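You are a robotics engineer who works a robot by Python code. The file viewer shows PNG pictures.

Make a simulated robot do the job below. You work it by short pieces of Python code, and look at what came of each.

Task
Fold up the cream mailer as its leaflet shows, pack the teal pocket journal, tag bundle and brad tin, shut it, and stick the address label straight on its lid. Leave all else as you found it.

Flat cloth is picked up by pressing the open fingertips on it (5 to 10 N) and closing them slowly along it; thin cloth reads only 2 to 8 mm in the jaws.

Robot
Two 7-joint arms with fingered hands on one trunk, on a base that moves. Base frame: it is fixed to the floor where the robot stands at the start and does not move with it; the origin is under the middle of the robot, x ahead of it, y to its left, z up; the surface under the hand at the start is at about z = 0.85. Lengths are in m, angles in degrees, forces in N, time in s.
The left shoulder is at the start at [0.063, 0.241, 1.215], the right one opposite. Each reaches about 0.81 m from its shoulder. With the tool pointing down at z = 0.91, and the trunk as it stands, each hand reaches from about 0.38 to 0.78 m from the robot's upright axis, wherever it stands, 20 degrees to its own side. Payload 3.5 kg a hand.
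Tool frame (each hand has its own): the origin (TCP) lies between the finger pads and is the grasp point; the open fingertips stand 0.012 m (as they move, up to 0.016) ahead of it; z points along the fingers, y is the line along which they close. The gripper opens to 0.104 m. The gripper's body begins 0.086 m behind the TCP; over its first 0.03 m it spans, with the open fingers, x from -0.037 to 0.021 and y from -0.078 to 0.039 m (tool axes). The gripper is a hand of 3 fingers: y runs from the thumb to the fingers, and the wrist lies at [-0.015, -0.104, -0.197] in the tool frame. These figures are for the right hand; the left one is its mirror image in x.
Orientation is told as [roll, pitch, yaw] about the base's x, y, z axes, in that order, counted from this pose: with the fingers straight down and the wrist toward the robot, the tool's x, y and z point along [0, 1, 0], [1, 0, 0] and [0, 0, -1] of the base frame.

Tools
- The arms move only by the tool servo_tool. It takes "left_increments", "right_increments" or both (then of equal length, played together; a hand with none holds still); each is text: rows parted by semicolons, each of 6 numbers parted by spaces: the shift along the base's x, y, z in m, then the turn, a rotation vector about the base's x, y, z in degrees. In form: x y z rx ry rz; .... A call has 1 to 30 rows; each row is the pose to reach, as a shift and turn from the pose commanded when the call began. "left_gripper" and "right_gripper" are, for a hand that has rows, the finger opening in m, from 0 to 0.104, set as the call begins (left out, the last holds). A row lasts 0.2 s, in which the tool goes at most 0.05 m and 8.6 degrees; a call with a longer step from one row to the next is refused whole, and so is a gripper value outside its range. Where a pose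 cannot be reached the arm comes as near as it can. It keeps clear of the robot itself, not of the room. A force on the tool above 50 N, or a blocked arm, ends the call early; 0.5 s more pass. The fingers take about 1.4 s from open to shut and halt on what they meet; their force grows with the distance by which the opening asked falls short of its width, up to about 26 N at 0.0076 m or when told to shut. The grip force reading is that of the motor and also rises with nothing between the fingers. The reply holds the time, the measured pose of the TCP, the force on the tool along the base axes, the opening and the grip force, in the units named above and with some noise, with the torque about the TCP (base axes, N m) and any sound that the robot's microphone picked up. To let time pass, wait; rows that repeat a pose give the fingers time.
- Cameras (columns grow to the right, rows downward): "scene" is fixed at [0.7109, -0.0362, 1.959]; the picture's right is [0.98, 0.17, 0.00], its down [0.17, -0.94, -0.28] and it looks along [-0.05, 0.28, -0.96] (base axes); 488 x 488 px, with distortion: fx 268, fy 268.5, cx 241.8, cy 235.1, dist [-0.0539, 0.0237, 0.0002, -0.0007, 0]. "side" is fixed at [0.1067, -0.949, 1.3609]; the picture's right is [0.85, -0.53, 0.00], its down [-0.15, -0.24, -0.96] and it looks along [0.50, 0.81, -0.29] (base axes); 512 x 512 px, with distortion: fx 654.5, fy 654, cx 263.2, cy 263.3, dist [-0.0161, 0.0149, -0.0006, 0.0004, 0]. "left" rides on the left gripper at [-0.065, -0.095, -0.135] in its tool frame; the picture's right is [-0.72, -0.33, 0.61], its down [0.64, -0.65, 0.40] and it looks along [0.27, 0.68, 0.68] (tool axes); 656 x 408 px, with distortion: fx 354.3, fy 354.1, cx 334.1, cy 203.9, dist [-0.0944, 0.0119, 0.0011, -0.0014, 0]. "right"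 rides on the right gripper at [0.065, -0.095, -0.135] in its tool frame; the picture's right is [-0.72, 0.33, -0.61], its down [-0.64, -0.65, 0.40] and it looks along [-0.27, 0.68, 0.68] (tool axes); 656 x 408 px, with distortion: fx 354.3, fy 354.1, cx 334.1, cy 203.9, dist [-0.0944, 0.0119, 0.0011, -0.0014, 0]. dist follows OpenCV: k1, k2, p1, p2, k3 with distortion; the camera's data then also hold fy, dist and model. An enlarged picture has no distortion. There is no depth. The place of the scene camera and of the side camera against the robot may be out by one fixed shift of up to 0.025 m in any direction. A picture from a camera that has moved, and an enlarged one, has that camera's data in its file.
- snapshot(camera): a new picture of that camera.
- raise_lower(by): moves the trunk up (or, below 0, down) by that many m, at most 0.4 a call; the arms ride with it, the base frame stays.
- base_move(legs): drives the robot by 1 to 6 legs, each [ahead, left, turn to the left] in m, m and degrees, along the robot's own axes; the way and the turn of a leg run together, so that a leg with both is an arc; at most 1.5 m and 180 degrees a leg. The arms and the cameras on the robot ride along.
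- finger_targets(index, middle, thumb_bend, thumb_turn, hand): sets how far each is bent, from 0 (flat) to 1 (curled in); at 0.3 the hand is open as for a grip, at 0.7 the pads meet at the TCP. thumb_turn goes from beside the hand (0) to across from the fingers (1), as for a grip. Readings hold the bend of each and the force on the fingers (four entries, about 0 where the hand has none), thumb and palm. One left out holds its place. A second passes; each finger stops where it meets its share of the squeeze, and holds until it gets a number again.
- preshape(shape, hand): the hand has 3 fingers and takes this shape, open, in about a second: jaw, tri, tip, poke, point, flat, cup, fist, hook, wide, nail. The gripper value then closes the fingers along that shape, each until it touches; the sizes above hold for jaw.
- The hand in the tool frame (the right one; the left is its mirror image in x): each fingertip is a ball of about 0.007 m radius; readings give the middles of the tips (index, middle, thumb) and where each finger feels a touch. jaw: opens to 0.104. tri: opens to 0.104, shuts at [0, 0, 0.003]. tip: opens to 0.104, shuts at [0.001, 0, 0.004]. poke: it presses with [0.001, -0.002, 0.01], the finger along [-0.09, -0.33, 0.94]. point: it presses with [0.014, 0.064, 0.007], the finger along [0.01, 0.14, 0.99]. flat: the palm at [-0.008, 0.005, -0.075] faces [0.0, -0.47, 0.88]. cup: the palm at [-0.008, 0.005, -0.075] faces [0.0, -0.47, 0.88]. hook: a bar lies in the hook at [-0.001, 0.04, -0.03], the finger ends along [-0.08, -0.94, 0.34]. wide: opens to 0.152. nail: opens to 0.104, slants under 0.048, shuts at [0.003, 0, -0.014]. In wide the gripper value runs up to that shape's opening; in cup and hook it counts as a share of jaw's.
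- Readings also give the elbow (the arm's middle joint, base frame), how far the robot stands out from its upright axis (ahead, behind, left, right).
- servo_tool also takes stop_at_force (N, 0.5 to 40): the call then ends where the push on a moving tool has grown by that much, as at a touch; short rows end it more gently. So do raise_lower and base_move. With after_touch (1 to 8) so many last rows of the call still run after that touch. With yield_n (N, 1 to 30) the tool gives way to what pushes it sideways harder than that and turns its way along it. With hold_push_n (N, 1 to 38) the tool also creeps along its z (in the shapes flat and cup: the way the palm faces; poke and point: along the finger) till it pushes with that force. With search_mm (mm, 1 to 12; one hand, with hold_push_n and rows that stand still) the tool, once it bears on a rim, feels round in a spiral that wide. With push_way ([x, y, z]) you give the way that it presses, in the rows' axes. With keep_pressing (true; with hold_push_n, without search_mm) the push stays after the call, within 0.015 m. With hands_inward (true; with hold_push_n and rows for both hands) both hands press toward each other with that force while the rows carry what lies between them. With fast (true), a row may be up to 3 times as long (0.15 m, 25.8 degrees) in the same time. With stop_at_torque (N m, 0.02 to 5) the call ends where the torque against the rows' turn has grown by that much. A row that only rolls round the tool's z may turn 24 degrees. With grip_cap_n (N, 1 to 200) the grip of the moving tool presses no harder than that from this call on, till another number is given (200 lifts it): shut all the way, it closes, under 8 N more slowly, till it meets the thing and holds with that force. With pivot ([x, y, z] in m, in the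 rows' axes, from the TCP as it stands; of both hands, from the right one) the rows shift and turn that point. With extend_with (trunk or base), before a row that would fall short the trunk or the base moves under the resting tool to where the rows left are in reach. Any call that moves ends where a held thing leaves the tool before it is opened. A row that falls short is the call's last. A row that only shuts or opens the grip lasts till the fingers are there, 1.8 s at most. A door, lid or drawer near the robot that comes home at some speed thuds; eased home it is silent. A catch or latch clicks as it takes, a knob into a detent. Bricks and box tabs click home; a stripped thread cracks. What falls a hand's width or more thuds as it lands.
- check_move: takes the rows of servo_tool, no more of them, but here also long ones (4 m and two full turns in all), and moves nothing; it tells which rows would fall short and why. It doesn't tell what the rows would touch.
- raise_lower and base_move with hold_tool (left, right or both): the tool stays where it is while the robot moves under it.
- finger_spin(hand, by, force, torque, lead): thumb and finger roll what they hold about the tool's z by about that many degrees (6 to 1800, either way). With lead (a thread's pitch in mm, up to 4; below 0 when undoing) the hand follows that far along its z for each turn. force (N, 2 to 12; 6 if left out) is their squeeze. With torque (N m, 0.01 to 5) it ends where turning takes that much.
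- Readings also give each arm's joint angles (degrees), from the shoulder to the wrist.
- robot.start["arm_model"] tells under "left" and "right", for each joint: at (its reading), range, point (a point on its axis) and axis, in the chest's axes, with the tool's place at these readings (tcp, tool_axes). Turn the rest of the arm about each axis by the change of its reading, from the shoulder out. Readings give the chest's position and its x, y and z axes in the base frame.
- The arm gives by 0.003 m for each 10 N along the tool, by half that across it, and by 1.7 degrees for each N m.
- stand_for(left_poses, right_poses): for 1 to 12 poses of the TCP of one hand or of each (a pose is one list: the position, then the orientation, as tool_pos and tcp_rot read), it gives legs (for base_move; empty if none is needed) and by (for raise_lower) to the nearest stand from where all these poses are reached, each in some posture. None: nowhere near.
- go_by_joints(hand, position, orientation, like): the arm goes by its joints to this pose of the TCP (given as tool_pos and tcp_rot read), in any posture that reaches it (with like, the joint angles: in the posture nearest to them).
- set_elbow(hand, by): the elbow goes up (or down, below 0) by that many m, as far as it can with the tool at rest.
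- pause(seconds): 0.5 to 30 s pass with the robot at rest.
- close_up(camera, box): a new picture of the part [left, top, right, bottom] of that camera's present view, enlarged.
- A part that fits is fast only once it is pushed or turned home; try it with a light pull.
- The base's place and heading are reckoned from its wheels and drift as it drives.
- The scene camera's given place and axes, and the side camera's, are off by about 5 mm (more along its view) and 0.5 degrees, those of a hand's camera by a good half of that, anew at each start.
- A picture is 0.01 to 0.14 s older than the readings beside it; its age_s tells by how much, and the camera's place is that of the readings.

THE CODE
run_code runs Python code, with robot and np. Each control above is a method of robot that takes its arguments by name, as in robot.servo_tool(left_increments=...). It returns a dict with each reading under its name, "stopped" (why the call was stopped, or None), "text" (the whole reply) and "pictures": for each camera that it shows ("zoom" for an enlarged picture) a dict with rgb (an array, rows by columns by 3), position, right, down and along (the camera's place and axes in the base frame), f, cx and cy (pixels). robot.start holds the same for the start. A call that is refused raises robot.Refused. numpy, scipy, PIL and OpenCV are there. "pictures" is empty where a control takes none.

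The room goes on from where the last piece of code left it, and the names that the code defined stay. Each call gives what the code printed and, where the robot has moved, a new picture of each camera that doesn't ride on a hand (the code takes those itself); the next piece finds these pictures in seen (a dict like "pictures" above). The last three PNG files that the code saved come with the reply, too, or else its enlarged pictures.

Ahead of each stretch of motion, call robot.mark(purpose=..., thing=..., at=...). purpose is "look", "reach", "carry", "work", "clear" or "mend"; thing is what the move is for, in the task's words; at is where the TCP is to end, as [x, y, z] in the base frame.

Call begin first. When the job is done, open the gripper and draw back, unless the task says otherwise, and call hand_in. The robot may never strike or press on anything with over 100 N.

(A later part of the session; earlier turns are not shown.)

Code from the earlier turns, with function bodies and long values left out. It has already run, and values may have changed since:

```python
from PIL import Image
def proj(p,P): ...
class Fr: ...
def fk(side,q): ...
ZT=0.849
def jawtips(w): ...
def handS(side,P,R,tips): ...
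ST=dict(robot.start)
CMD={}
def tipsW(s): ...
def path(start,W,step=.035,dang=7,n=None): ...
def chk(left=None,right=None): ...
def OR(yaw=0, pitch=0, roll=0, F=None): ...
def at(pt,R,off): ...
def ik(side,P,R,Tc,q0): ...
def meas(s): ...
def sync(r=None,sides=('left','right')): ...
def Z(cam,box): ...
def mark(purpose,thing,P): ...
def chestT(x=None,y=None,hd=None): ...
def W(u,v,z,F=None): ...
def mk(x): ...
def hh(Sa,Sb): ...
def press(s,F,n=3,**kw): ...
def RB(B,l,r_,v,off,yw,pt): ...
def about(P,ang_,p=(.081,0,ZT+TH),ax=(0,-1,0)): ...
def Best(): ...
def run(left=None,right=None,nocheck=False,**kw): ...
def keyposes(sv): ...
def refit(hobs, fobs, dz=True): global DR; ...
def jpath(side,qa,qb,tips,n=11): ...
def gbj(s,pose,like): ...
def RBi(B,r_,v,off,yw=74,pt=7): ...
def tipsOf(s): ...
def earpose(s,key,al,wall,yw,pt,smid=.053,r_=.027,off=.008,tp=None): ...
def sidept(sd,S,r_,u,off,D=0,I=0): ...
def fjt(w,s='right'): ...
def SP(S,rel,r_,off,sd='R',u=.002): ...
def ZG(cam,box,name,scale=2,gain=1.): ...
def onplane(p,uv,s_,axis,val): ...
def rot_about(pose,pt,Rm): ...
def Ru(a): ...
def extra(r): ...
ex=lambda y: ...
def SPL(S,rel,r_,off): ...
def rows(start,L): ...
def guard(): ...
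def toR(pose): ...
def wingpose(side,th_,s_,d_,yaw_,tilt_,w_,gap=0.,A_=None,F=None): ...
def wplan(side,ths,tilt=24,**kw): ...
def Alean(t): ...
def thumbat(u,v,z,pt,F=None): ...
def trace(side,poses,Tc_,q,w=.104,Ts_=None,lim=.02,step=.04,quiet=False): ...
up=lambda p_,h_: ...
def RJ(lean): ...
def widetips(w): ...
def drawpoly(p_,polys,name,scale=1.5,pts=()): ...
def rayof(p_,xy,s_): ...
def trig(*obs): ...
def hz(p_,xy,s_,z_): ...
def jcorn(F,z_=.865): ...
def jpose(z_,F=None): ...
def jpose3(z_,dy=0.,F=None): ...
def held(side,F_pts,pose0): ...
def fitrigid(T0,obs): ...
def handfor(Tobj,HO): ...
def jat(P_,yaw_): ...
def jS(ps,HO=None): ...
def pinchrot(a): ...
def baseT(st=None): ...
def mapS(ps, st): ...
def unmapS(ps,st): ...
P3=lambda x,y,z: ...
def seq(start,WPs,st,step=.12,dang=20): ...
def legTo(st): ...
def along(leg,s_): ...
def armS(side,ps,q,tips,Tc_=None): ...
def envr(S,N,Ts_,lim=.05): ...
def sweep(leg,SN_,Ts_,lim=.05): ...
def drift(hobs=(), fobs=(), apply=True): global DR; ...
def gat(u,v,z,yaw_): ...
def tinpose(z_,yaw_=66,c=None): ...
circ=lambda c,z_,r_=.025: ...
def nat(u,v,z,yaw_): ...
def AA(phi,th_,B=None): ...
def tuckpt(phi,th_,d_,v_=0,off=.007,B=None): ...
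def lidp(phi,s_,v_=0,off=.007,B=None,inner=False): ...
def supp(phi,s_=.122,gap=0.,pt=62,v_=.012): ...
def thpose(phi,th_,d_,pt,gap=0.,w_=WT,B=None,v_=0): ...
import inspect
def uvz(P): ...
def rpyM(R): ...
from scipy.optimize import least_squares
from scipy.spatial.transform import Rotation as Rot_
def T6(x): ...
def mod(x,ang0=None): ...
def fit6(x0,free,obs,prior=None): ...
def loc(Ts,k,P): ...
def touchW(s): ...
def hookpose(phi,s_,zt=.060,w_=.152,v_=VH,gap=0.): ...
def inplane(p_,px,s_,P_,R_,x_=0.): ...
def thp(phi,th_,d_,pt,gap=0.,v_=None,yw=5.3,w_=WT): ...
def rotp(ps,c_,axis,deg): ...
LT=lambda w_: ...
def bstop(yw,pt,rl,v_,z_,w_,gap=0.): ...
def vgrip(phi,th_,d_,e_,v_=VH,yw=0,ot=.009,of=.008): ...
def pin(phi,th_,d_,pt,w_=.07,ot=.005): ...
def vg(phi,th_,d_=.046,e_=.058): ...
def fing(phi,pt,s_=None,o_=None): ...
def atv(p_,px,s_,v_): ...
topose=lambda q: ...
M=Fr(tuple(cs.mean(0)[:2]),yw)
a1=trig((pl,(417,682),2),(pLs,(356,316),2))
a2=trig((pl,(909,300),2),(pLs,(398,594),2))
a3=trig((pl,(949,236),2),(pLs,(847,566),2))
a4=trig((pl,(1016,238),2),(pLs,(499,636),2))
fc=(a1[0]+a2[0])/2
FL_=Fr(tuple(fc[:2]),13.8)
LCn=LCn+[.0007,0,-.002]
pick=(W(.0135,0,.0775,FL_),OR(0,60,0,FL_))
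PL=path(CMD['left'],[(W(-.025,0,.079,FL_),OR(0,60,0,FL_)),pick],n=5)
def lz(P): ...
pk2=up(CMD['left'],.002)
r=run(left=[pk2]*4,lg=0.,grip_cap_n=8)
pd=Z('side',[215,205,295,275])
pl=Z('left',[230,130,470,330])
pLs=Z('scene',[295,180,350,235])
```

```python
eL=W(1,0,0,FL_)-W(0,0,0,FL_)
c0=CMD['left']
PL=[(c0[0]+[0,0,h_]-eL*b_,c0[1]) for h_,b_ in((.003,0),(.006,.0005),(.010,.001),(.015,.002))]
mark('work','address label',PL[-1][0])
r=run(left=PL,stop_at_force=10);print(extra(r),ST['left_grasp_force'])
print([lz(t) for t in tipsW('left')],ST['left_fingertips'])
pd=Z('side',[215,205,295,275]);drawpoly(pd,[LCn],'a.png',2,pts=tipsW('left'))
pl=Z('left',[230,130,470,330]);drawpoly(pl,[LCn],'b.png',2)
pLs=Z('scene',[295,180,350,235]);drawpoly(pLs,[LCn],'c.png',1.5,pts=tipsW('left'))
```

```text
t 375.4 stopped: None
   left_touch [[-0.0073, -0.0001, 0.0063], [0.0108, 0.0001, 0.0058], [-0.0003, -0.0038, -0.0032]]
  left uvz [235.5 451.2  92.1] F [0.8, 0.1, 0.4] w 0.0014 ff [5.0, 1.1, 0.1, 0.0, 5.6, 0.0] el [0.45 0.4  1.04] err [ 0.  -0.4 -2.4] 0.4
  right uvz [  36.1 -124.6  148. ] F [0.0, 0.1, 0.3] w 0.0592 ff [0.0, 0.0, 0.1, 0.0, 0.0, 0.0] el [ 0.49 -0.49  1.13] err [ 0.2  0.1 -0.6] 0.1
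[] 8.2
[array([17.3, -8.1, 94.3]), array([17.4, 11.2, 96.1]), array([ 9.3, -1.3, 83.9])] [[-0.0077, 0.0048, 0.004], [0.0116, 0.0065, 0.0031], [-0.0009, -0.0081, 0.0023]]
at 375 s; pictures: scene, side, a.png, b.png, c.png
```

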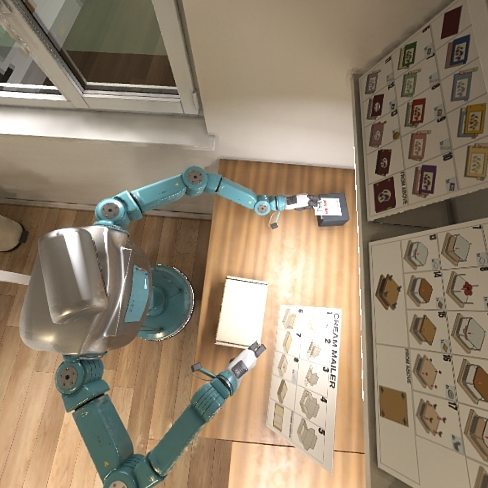

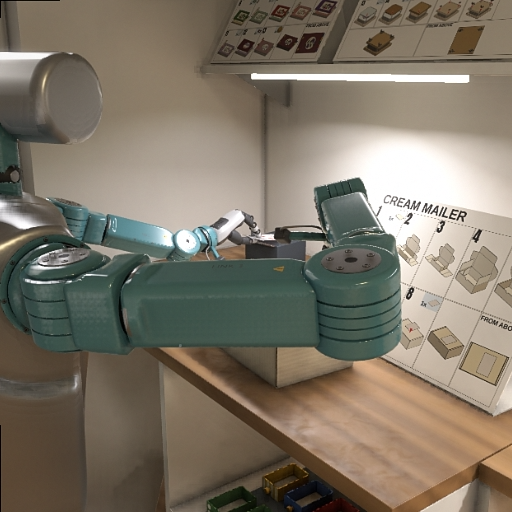

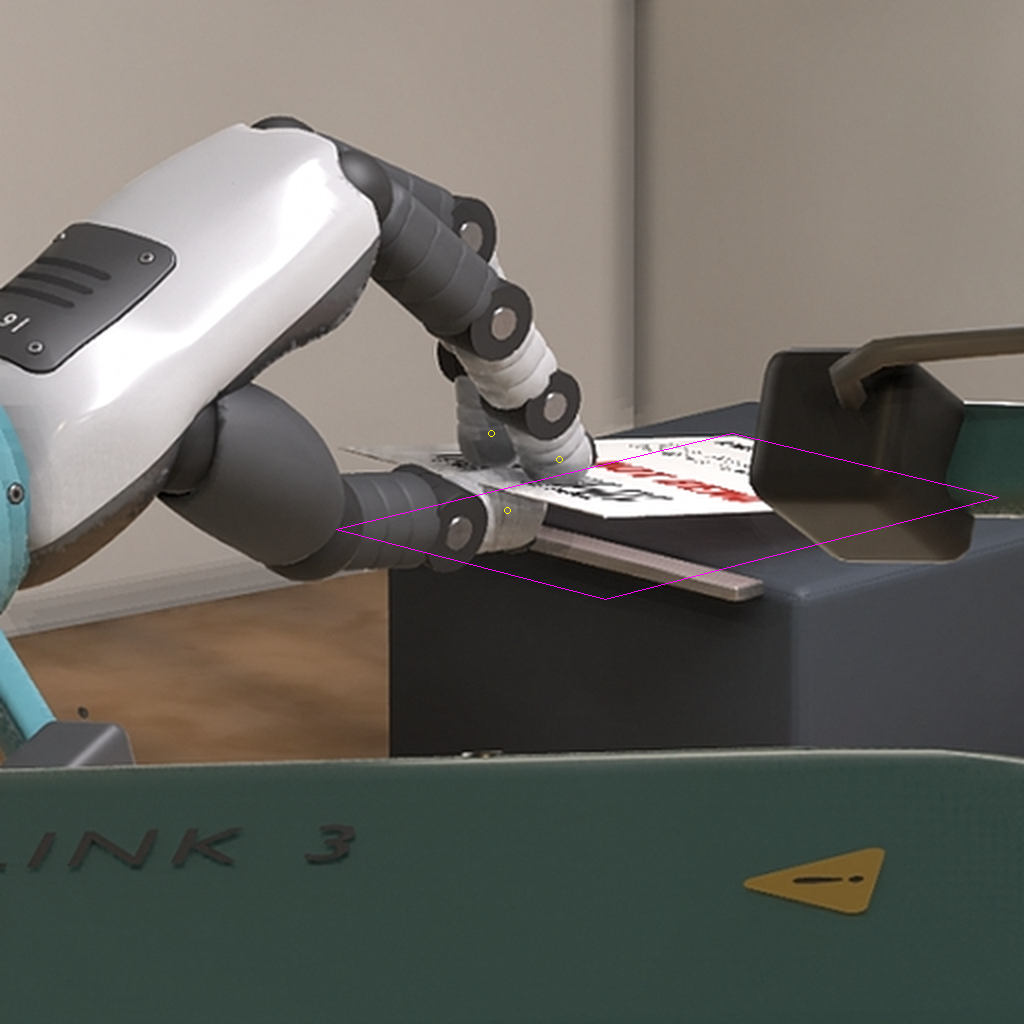

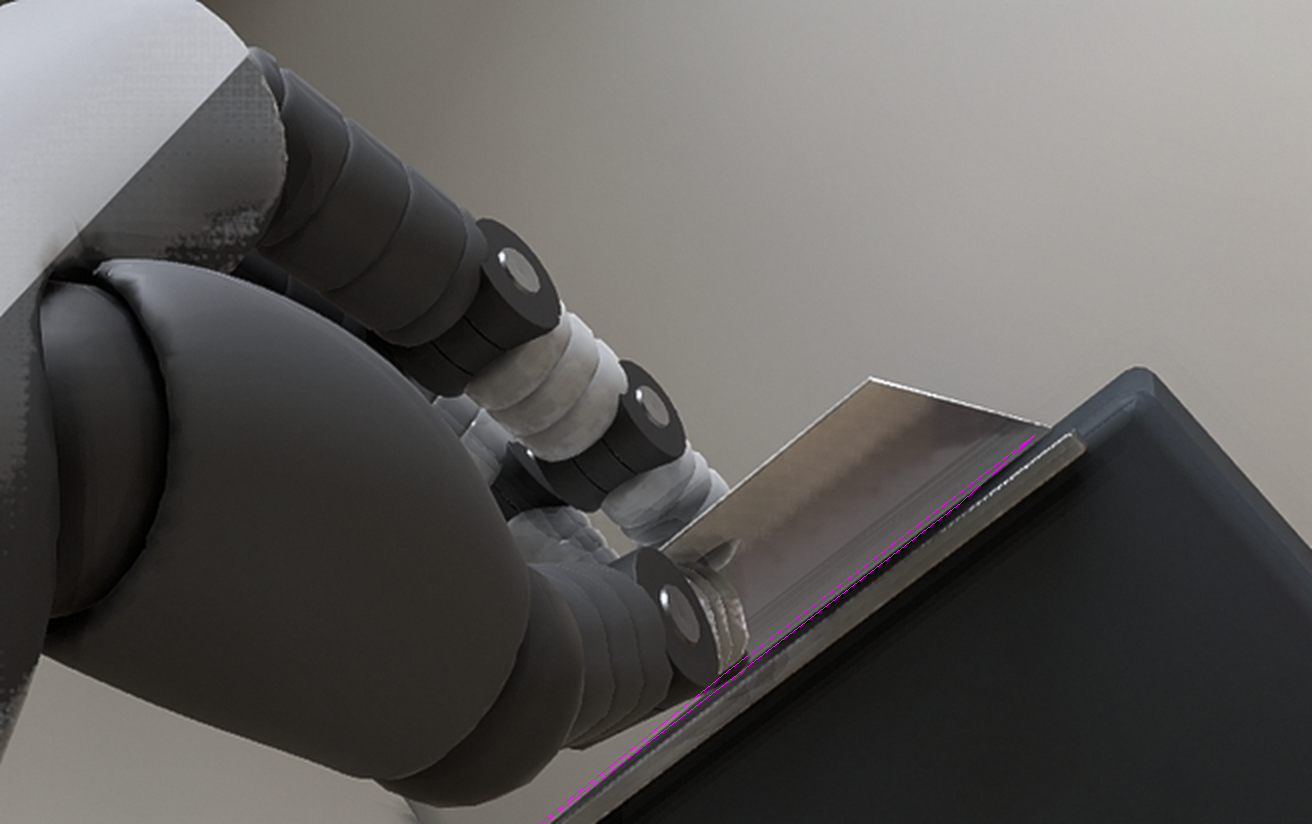

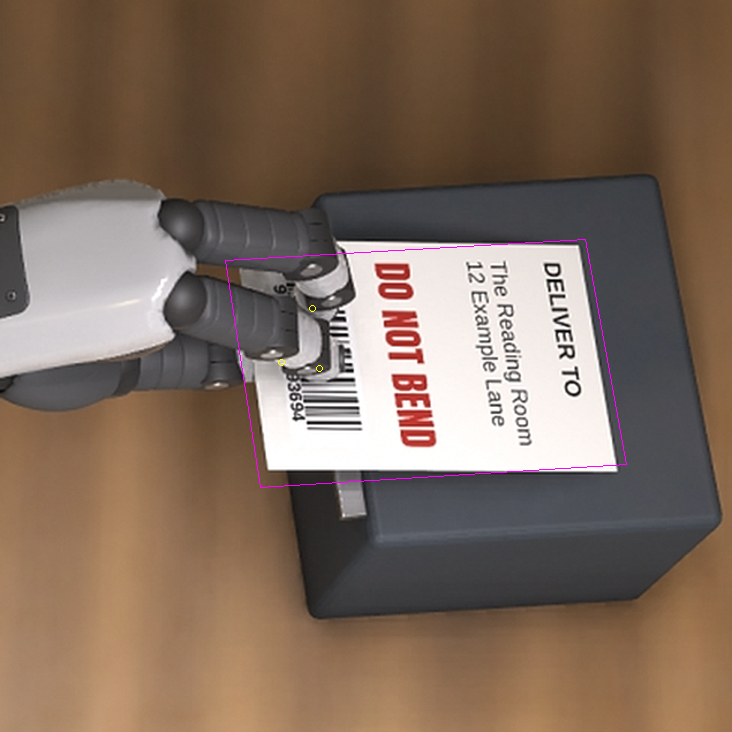

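```python
c0=CMD['left']
hov=(W(-.043,-.02,.155),OR(0,66,0))
wp=[(c0[0]+[0,0,.03]-eL*.006,c0[1]),(c0[0]+[0,0,.06]-eL*.03,c0[1]),(W(.10,.34,.17),OR(8,62,0)),(W(0,.14,.17),OR(2,65,0)),hov]
PL=path(c0,wp,step=.034)
print(len(PL));print(chk(left=PL)[:500])
plc=(W(-.043,-.02,.100),OR(0,66,0));back=(W(-.085,-.01,.104),OR(0,64,0))
print(chk(left=PL+path(hov,[plc,back]))[:500])
pinp=(W(.04,-.025,.09),OR(50,5,0))
print(chk(right=[pinp])[:300])
```

```text
19
every row is in reach
left fingertips at the last pose, as now bent (base frame): [[0.667, -0.055, 1.007], [0.666, -0.037, 1.008], [0.659, -0.049, 0.996]]
left hand would fall short: row 22 (row 22: the arm would meet the robot's body; short by 0.011 m and 0.0 degrees; the last pose is in reach with the trunk moved by 0.05 m; with extend_with the robot looks for a place from which the rows are in reach)
left fingertips at the last pose, as now bent (base frame): [[0.625, -0.045, 0.956], [0.624, -0.027, 0.957], [0.617, -0.039, 0.945]]
every row is in reach
right fingertips at the last pose, as now bent (base frame): [[0.764, -0.018, 0.939], [0.777, -0.03, 0.94], [0.722, -0.08, 0.933]]
at 375 s; pictures: scene, side
```

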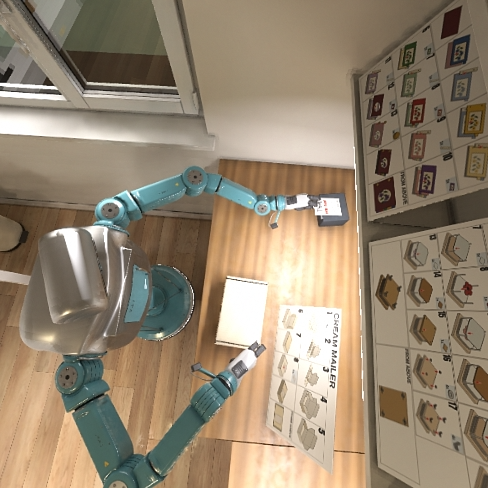

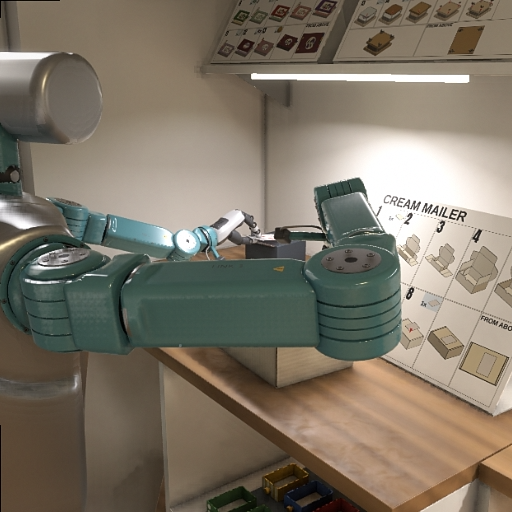

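```python
mark('carry','address label',hov[0])
r=run(left=PL);print(extra(r),ST['left_grasp_force'],ST['left_fingertips'])
pS=Z('scene',[200,262,290,352]);Image.fromarray(np.asarray(pS['rgb']).astype(np.uint8)).resize((976,976),Image.LANCZOS).save('a.png')
pl=Z('left',[260,150,560,400]);Image.fromarray(np.asarray(pl['rgb']).astype(np.uint8)).resize((1312,int(pl['rgb'].shape[0]*2)),Image.LANCZOS).save('b.png')
pr=Z('right',[0,0,656,408]);Image.fromarray(np.asarray(pr['rgb']).astype(np.uint8)).resize((1312,int(pr['rgb'].shape[0]*2)),Image.LANCZOS).save('c.png')
```

```text
t 379.7 stopped: None
   left_touch [[-0.0062, -0.0004, 0.0032], [0.0121, 0.0001, 0.0024], [0.0006, -0.0015, 0.0028]]
  left uvz [-42.6 -20.8 155.5] F [-0.3, -0.2, 0.2] w 0.0009 ff [3.8, 2.0, 0.0, 0.0, 5.9, 0.0] el [0.49 0.24 0.95] err [ 0.4 -0.8  0.5] 0.6
  right uvz [  36.1 -124.5  148.3] F [0.3, -0.1, -0.3] w 0.0592 ff [0.0, 0.1, 0.0, 0.1, 0.0, 0.0] el [ 0.49 -0.49  1.13] err [ 0.2  0.2 -0.3] 0.1
[] 8.2 [[-0.0067, 0.0036, 0.0038], [0.0116, 0.0065, 0.0031], [-0.0006, -0.0073, 0.0018]]
at 380 s; pictures: scene, side, a.png, b.png, c.png
```

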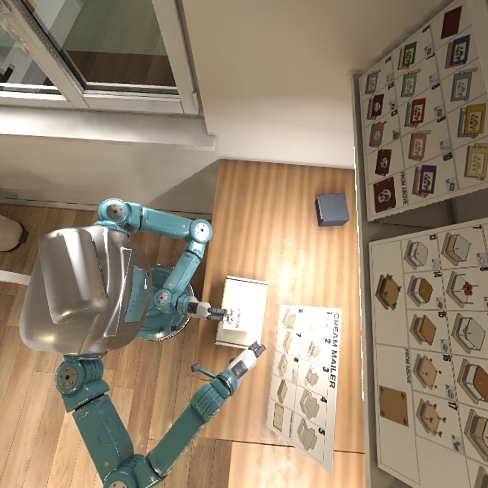

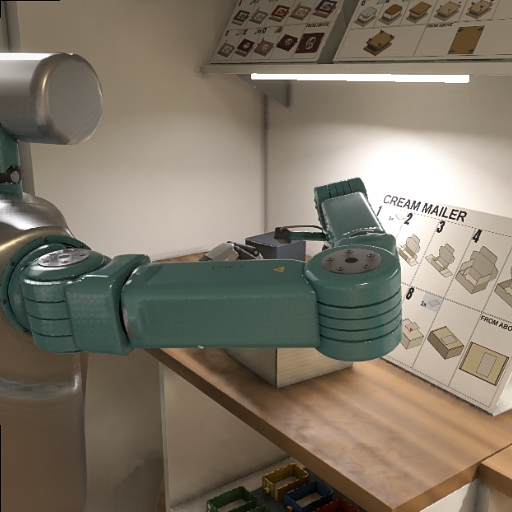

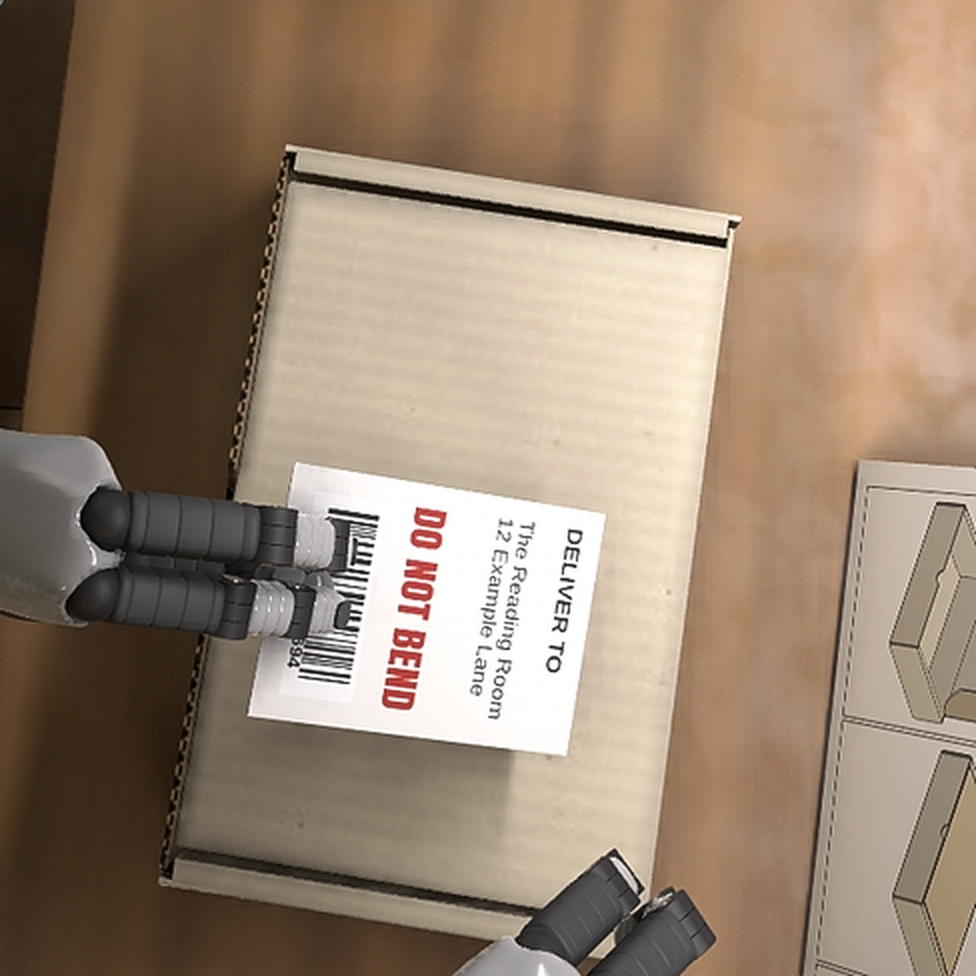

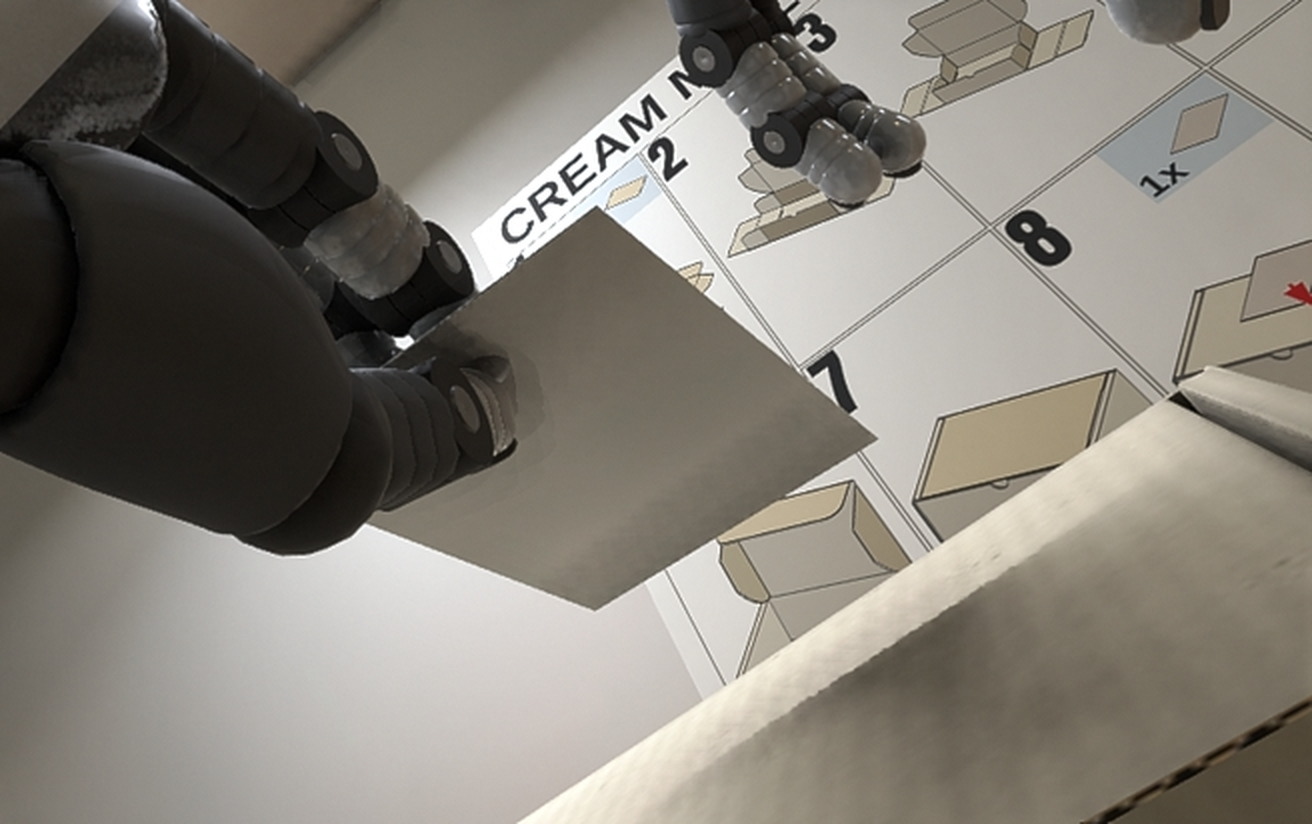

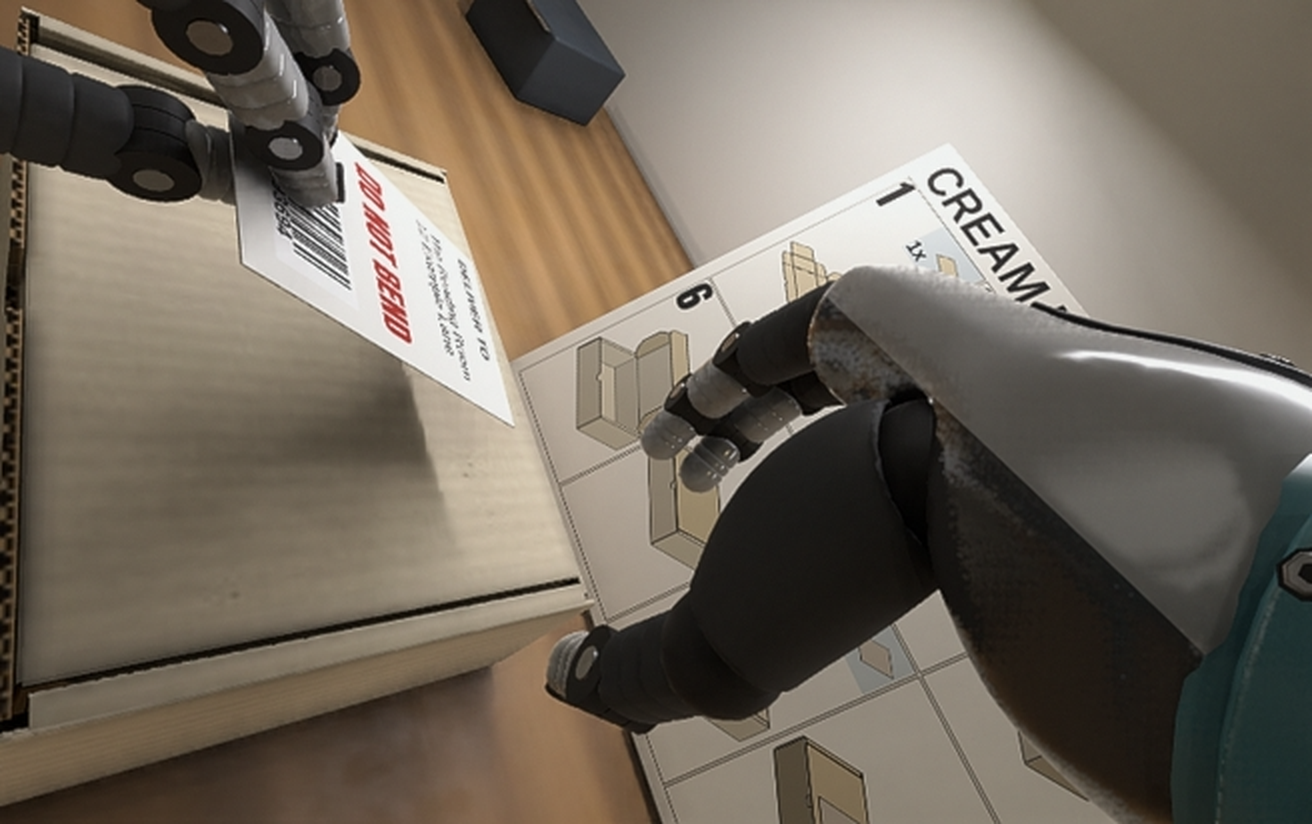

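```python
LW,LH=.1147,.0761
LP=np.array([[0,LH/2,0],[LW,LH/2,0],[LW,-LH/2,0],[0,-LH/2,0]])
def fitlab(obs,x0):
    def Tl(x):
        R_=Rot_.from_euler('ZYX',[x[3]+M.yaw,x[4],x[5]],degrees=True).as_matrix();return W(*x[:3]),R_
    def res(x):
        P_,R_=Tl(x);o=[]
        for p_,px,s_,i in obs:
            X_=P_+R_@LP[i];q=(proj(p_,X_)[0]+.5)*s_-.5;d_=np.dot(X_-p_['position'],p_['along']);o+=list((q-px)/s_/p_['f']*d_*1000)
        return o
    s=least_squares(res,x0);print((s.x*[1000,1000,1000,1,1,1]).round(1),np.round(s.fun,1));P_,R_=Tl(s.x);return np.array([P_+R_@a for a in LP]),s.x
ob=[(pS,(295,463),2,0),(pS,(606,516),2,1),(pS,(566,756),2,2),(pS,(247,714),2,3),(pl,(596,610),2,1),(pl,(877,438),2,2),(pl,(596,207),2,3),(pr,(243,263),2,3),(pr,(513,426),2,2)]
C_,xl=fitlab(ob,[-.05,-.02,.16,0,25,0]);print([uvz(c) for c in C_])
C1,xl1=fitlab(ob[:7],[-.05,-.02,.16,0,25,0])
print(ST['left_joint angles'],ST['left_elbow'])
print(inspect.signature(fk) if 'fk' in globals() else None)
q0=ST['left_joint angles']
res_=ik('left',plc[0],plc[1],chestT(),q0);print(res_)
```

```text
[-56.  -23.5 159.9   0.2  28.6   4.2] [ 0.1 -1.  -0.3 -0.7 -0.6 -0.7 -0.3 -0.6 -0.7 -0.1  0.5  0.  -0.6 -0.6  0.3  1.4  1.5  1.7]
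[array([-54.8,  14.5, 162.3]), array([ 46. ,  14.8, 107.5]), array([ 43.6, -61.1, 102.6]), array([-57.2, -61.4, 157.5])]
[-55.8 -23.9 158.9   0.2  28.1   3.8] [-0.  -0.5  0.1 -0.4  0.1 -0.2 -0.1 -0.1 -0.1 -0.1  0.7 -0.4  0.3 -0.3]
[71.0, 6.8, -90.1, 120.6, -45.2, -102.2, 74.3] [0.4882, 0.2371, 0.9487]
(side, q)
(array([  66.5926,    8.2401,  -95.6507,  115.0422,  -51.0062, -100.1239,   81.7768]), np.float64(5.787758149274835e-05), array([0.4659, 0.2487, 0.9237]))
at 380 s; pictures: none, as the robot has not moved
```

```python
eu=W(1,0,0)-W(0,0,0);ev=W(0,1,0)-W(0,0,0)
sync(sides=['left'])
C_=(C_+C1)/2;near=(C_[0]+C_[3])/2;far=(C_[1]+C_[2])/2;ax=(far-near)/np.linalg.norm(far-near)
c0=CMD['left'];pin0=c0[0]+c0[1]@np.array([0,-.001,.003]);Lp=np.dot(far-pin0,ax);print(Lp,uvz(pin0),uvz(far))
c1=rotp(c0,pin0,ax,-3.5)
FE=W(.056,-.021,.077)
def lay(tilt,dp):
    pn=FE-eu*Lp*np.cos(np.radians(tilt))+np.array([0,0,Lp*np.sin(np.radians(tilt))])
    q=rotp(c1,pin0,ev,dp);return (q[0]+pn-pin0,q[1])
tl0=np.degrees(np.arcsin(-ax[2]));print(tl0)
PL=path(c0,[lay(tl0,0)],n=3)+[lay(24,.5),lay(20,1),lay(16,1.5),lay(13,2)]
ftR=jawtips(.06)[:2].mean(0)
pinH=at(W(.042,-.021,.104),OR(60,-3,0),ftR)
PR=path(CMD['right'],[up(pinH,.012),pinH],n=7)
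for a,b in zip(PL,PR): print(uvz(a[0]),uvz(b[0]),hh(handS('left',a[0],a[1],LT(0)),handS('right',b[0],b[1],jawtips(.06))))
print(chk(left=PL,right=PR)[:300])
```

```text
0.09808774709330825 [-40.3 -20.8 153.3] [ 45.1 -23.3 105. ]
28.309738174035303
Traceback (most recent call last):
  File "code217", line 15, in <module>
    for a,b in zip(PL,PR): print(uvz(a[0]),uvz(b[0]),hh(handS('left',a[0],a[1],LT(0)),handS('right',b[0],b[1],jawtips(.06))))
                                                        ~~~~~^^^^^^^^^^^^^^^^^^^^^^^^
TypeError: fing() got an unexpected keyword argument 'L'
at 380 s; pictures: none, as the robot has not moved
```

```python
def fing(b_,t_,L=(.041,.026,.019)):
    b_=np.array(b_,float);t_=np.array(t_,float);D_=np.linalg.norm((t_-b_)[1:])
    def ch(k):
        a_=np.array([0,k,1.75*k]);return np.cumsum(np.c_[-np.sin(a_),np.cos(a_)]*np.array(L)[:,None],0)
    ks=np.linspace(0,1.5,150);k=ks[np.argmin([abs(np.linalg.norm(ch(k)[-1])-D_) for k in ks])];c_=ch(k)
    an=np.arctan2((t_-b_)[1],(t_-b_)[2])-np.arctan2(c_[-1,0],c_[-1,1])
    out=[b_]
    for i,(y_,z_) in enumerate(c_): out.append(np.array([b_[0]+(t_[0]-b_[0])*sum(L[:i+1])/sum(L),b_[1]+y_*np.cos(an)+z_*np.sin(an),b_[2]-y_*np.sin(an)+z_*np.cos(an)]))
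    out[-1]=t_;return out
for a,b in zip(PL,PR): print(uvz(a[0]),uvz(b[0]),hh(handS('left',a[0],a[1],LT(0)),handS('right',b[0],b[1],jawtips(.06))))
print(chk(left=PL,right=PR)[:300])
```

```text
[-39.3 -20.8 145.6] [  32.5 -107.4  148. ] (83, 'middle', 'index')
[-36.  -20.9 135.6] [ 29.2 -90.2 146.3] (69, 'middle', 'index')
[-32.7 -21.  125.7] [ 26.2 -74.7 142.9] (58, 'middle', 'index')
[-35.9 -21.  119.1] [ 23.9 -63.  138.1] (55, 'middle', 'thumb')
[-38.5 -21.  112.7] [ 22.4 -55.2 131.9] (50, 'middle', 'thumb')
[-40.5 -21.  106.2] [ 21.7 -51.7 124.5] (50, 'middle', 'thumb')
[-41.8 -21.  101.3] [ 21.6 -51.3 109.9] (49, 'middle', 'thumb')
every row is in reach
left fingertips at the last pose, as now bent (base frame): [[0.667, -0.054, 0.952], [0.666, -0.036, 0.953], [0.66, -0.048, 0.943]]
right fingertips at the last pose, as now bent (base frame): [[0.74, -0.043, 0.954], [0.754, -0.052, 0.955], [0.709, -0.111, 0.959]]
at 380 s; pictures: scene, side
```

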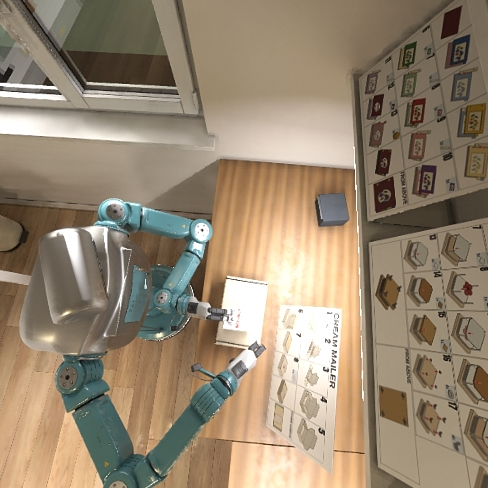

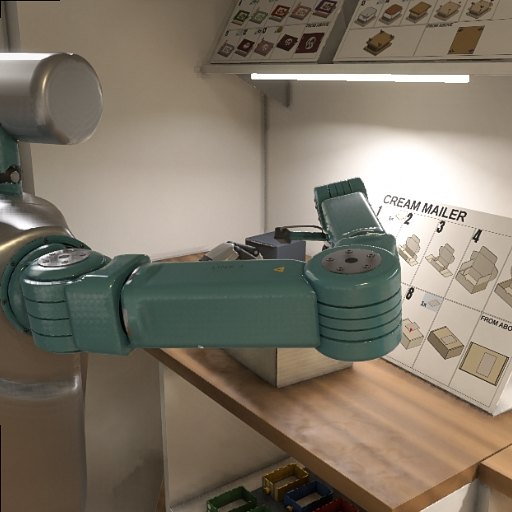

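```python
mark('carry','address label',PL[-1][0])
r=run(left=PL,right=PR);print(extra(r),ST['left_grasp_force'],ST['left_elbow'])
pS=Z('scene',[200,262,290,352]);Image.fromarray(np.asarray(pS['rgb']).astype(np.uint8)).resize((976,976),Image.LANCZOS).save('a.png')
pl=Z('left',[260,150,560,400]);Image.fromarray(np.asarray(pl['rgb']).astype(np.uint8)).resize((1312,int(pl['rgb'].shape[0]*2)),Image.LANCZOS).save('b.png')
pr=Z('right',[0,0,656,408]);Image.fromarray(np.asarray(pr['rgb']).astype(np.uint8)).resize((1312,int(pr['rgb'].shape[0]*2)),Image.LANCZOS).save('c.png')
```

```text
t 381.6 stopped: None
   left_touch [[-0.0054, -0.001, 0.0039], [0.0121, -0.0004, 0.004], [-0.0004, -0.003, 0.0011]]
  left uvz [-40.4 -21.8  99.4] F [-0.2, 0.2, -0.3] w 0.0011 ff [4.4, 1.6, 0.1, 0.1, 5.6, 0.0] el [0.46 0.23 0.91] err [ 1.4 -0.8 -1.9] 0.7
  right uvz [ 23.6 -50.4 108.8] F [0.1, 0.1, -0.1] w 0.0592 ff [0.1, 0.1, 0.0, 0.1, 0.0, 0.0] el [ 0.55 -0.4   1.13] err [ 2.   1.  -1.1] 0.3
[] 7.3 [0.458, 0.2327, 0.9065]
at 382 s; pictures: scene, side, a.png, b.png, c.png
```

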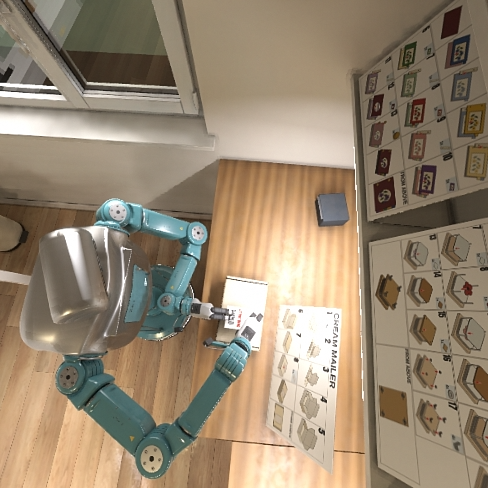

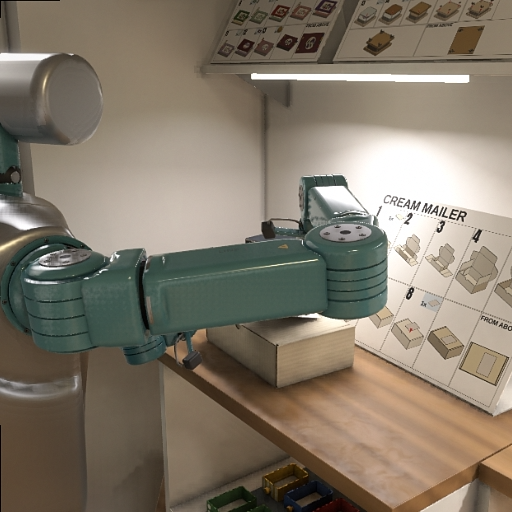

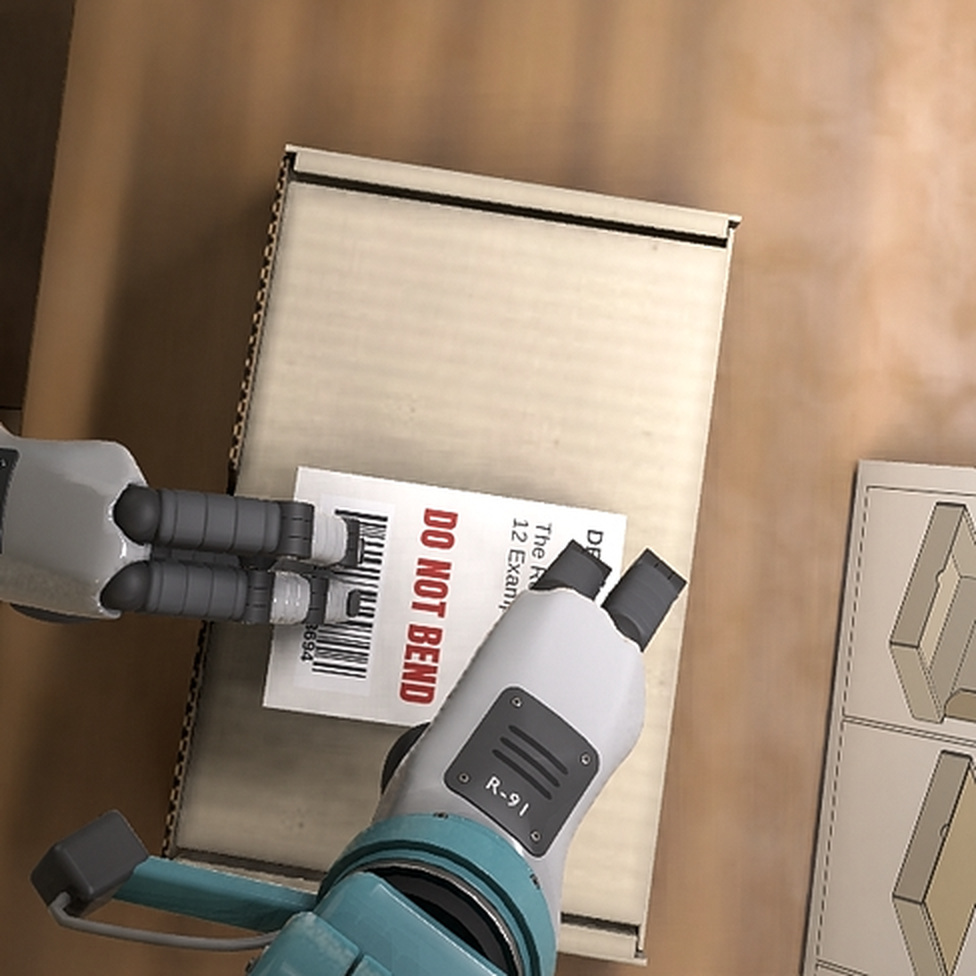

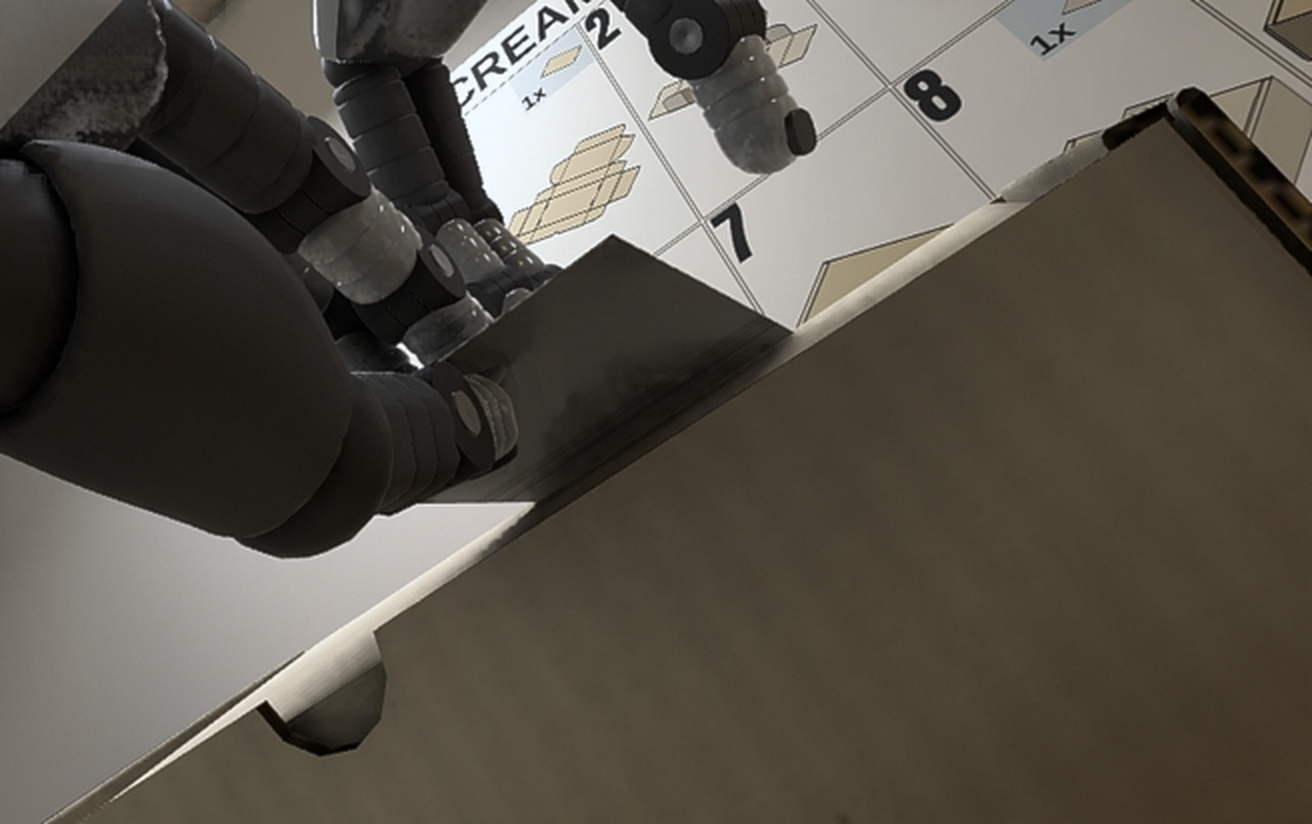

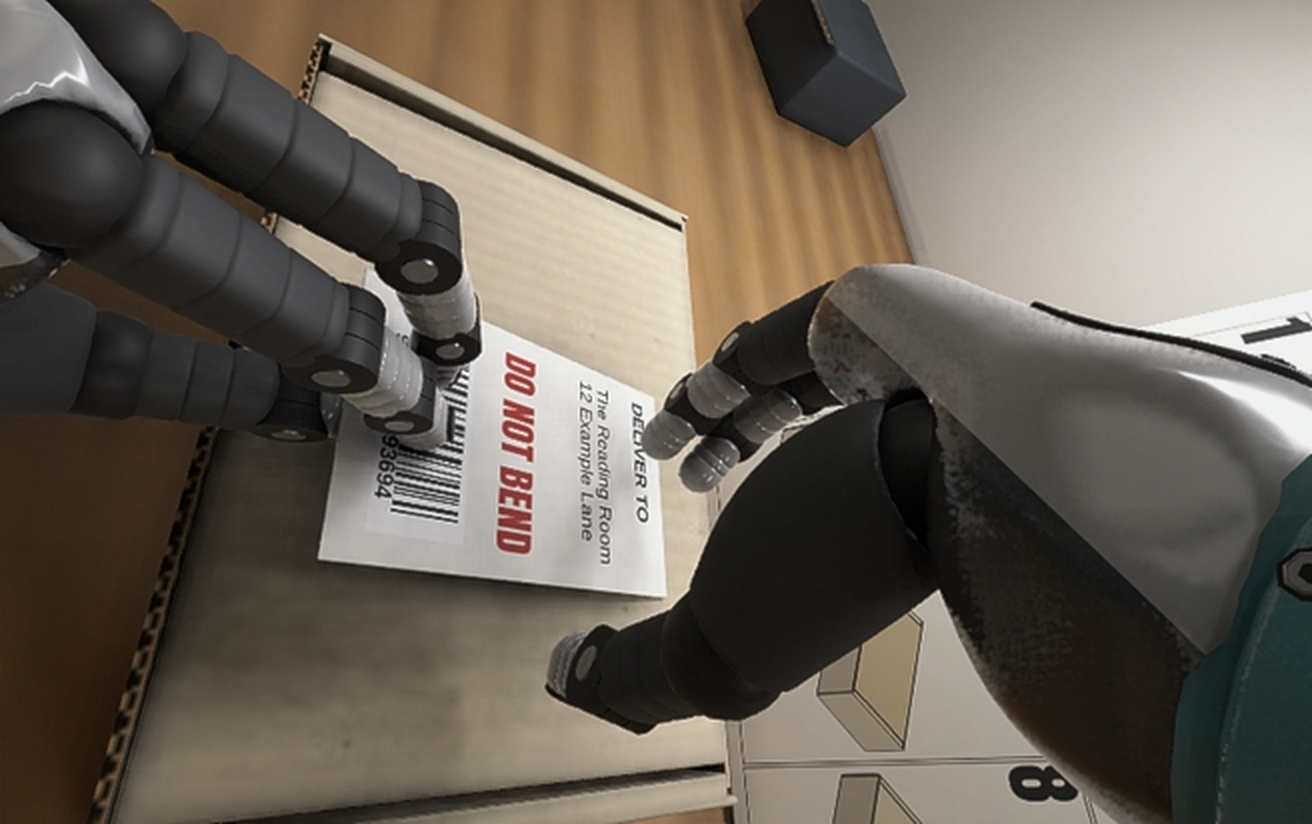

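```python
ob=[(pS,(299,466),2,0),(pS,(626,515),2,1),(pS,(263,706),2,3),(pl,(536,504),2,1),(pl,(796,333),2,2),(pl,(612,236),2,3),(pr,(318,560),2,3),(pr,(666,597),2,2)]
C_,xl=fitlab(ob,[-.05,-.02,.1,0,13,0]);print([uvz(c) for c in C_])
print([uvz(t) for t in tipsW('right')],[uvz(t) for t in tipsW('left')])
print([uvz(hz(pS,px,2,ZT+z_)) for px,z_ in(((299,466),.102),((626,515),.077),((263,706),.102),((287,145),.0765),((742,216),.0765),((158,883),.0765))])
```

```text
[-56.6 -23.5  98.5   0.9  12.9   0.2] [-0.6 -0.2 -0.2  0.  -0.7 -0.5  0.1 -0.3  0.4  0.1  0.5 -0.1  1.  -0.3  0.3 -0.1]
[array([-57.1,  14.5,  98.6]), array([54.7, 16.3, 73.1]), array([ 55.8, -59.8,  72.8]), array([-56. , -61.6,  98.3])]
[array([ 36.6, -15.4, 102.6]), array([ 50.9, -24.8, 103.9]), array([  4.8, -84.1, 108.1])] [array([-35.6, -27.2, 101.8]), array([-36.6, -10.9, 102.4]), array([-42. , -22.9,  92.1])]
[array([-56.4,  14.4, 102. ]), array([54.6, 16.3, 77. ]), array([-55.1, -61.8, 102. ]), array([-80.3, 121.9,  76.5]), array([ 80.8, 122.2,  76.5]), array([ -80.8, -122.4,   76.5])]
at 382 s; pictures: none, as the robot has not moved
```

```python
sync(sides=['right'])
c0=CMD['right'];q1=(c0[0]-eu*.003+[0,0,-.009],c0[1])
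mark('work','address label',q1[0]-[0,0,.006])
r=run(right=[q1],quiet=True)
r=press('right',3.5,n=5);print(extra(r))
print([uvz(t) for t in tipsW('right')])
pr=Z('right',[100,100,450,380]);Image.fromarray(np.asarray(pr['rgb']).astype(np.uint8)).resize((1312,int(pr['rgb'].shape[0]*2)),Image.LANCZOS).save('c.png')
```

```text
t 383.8 stopped: None
   left_mean force [-0.04, 0.24, -0.21]
   left_touch [[-0.006, -0.0015, 0.0048], [0.0119, -0.0001, 0.0044], [0.0, -0.0018, 0.0022]]
   right_mean force [-0.04, -0.17, 0.65]
   right_still pressing with 3.5
   right_touch [[0.0095, 0.038, 0.0123], None, None]
  left uvz [-40.3 -21.7  99.1] F [-0.4, 0.0, -1.2] w 0.0 ff [4.6, 1.1, 0.1, 0.1, 6.2, 0.0] el [0.46 0.23 0.91] err [ 1.5 -0.7 -2.2] 0.7
  right uvz [ 19.5 -49.8  94.6] F [0.2, -0.5, 1.7] w 0.0591 ff [2.0, 0.0, 0.1, 0.1, 0.0, 0.0] el [ 0.55 -0.41  1.13] err [0. 0. 0.] 0.0
[]
[array([ 31.7, -16.1,  88.5]), array([ 46.8, -24.3,  89.9]), array([  0.7, -83.5,  93.7])]
at 384 s; pictures: scene, side, c.png
```

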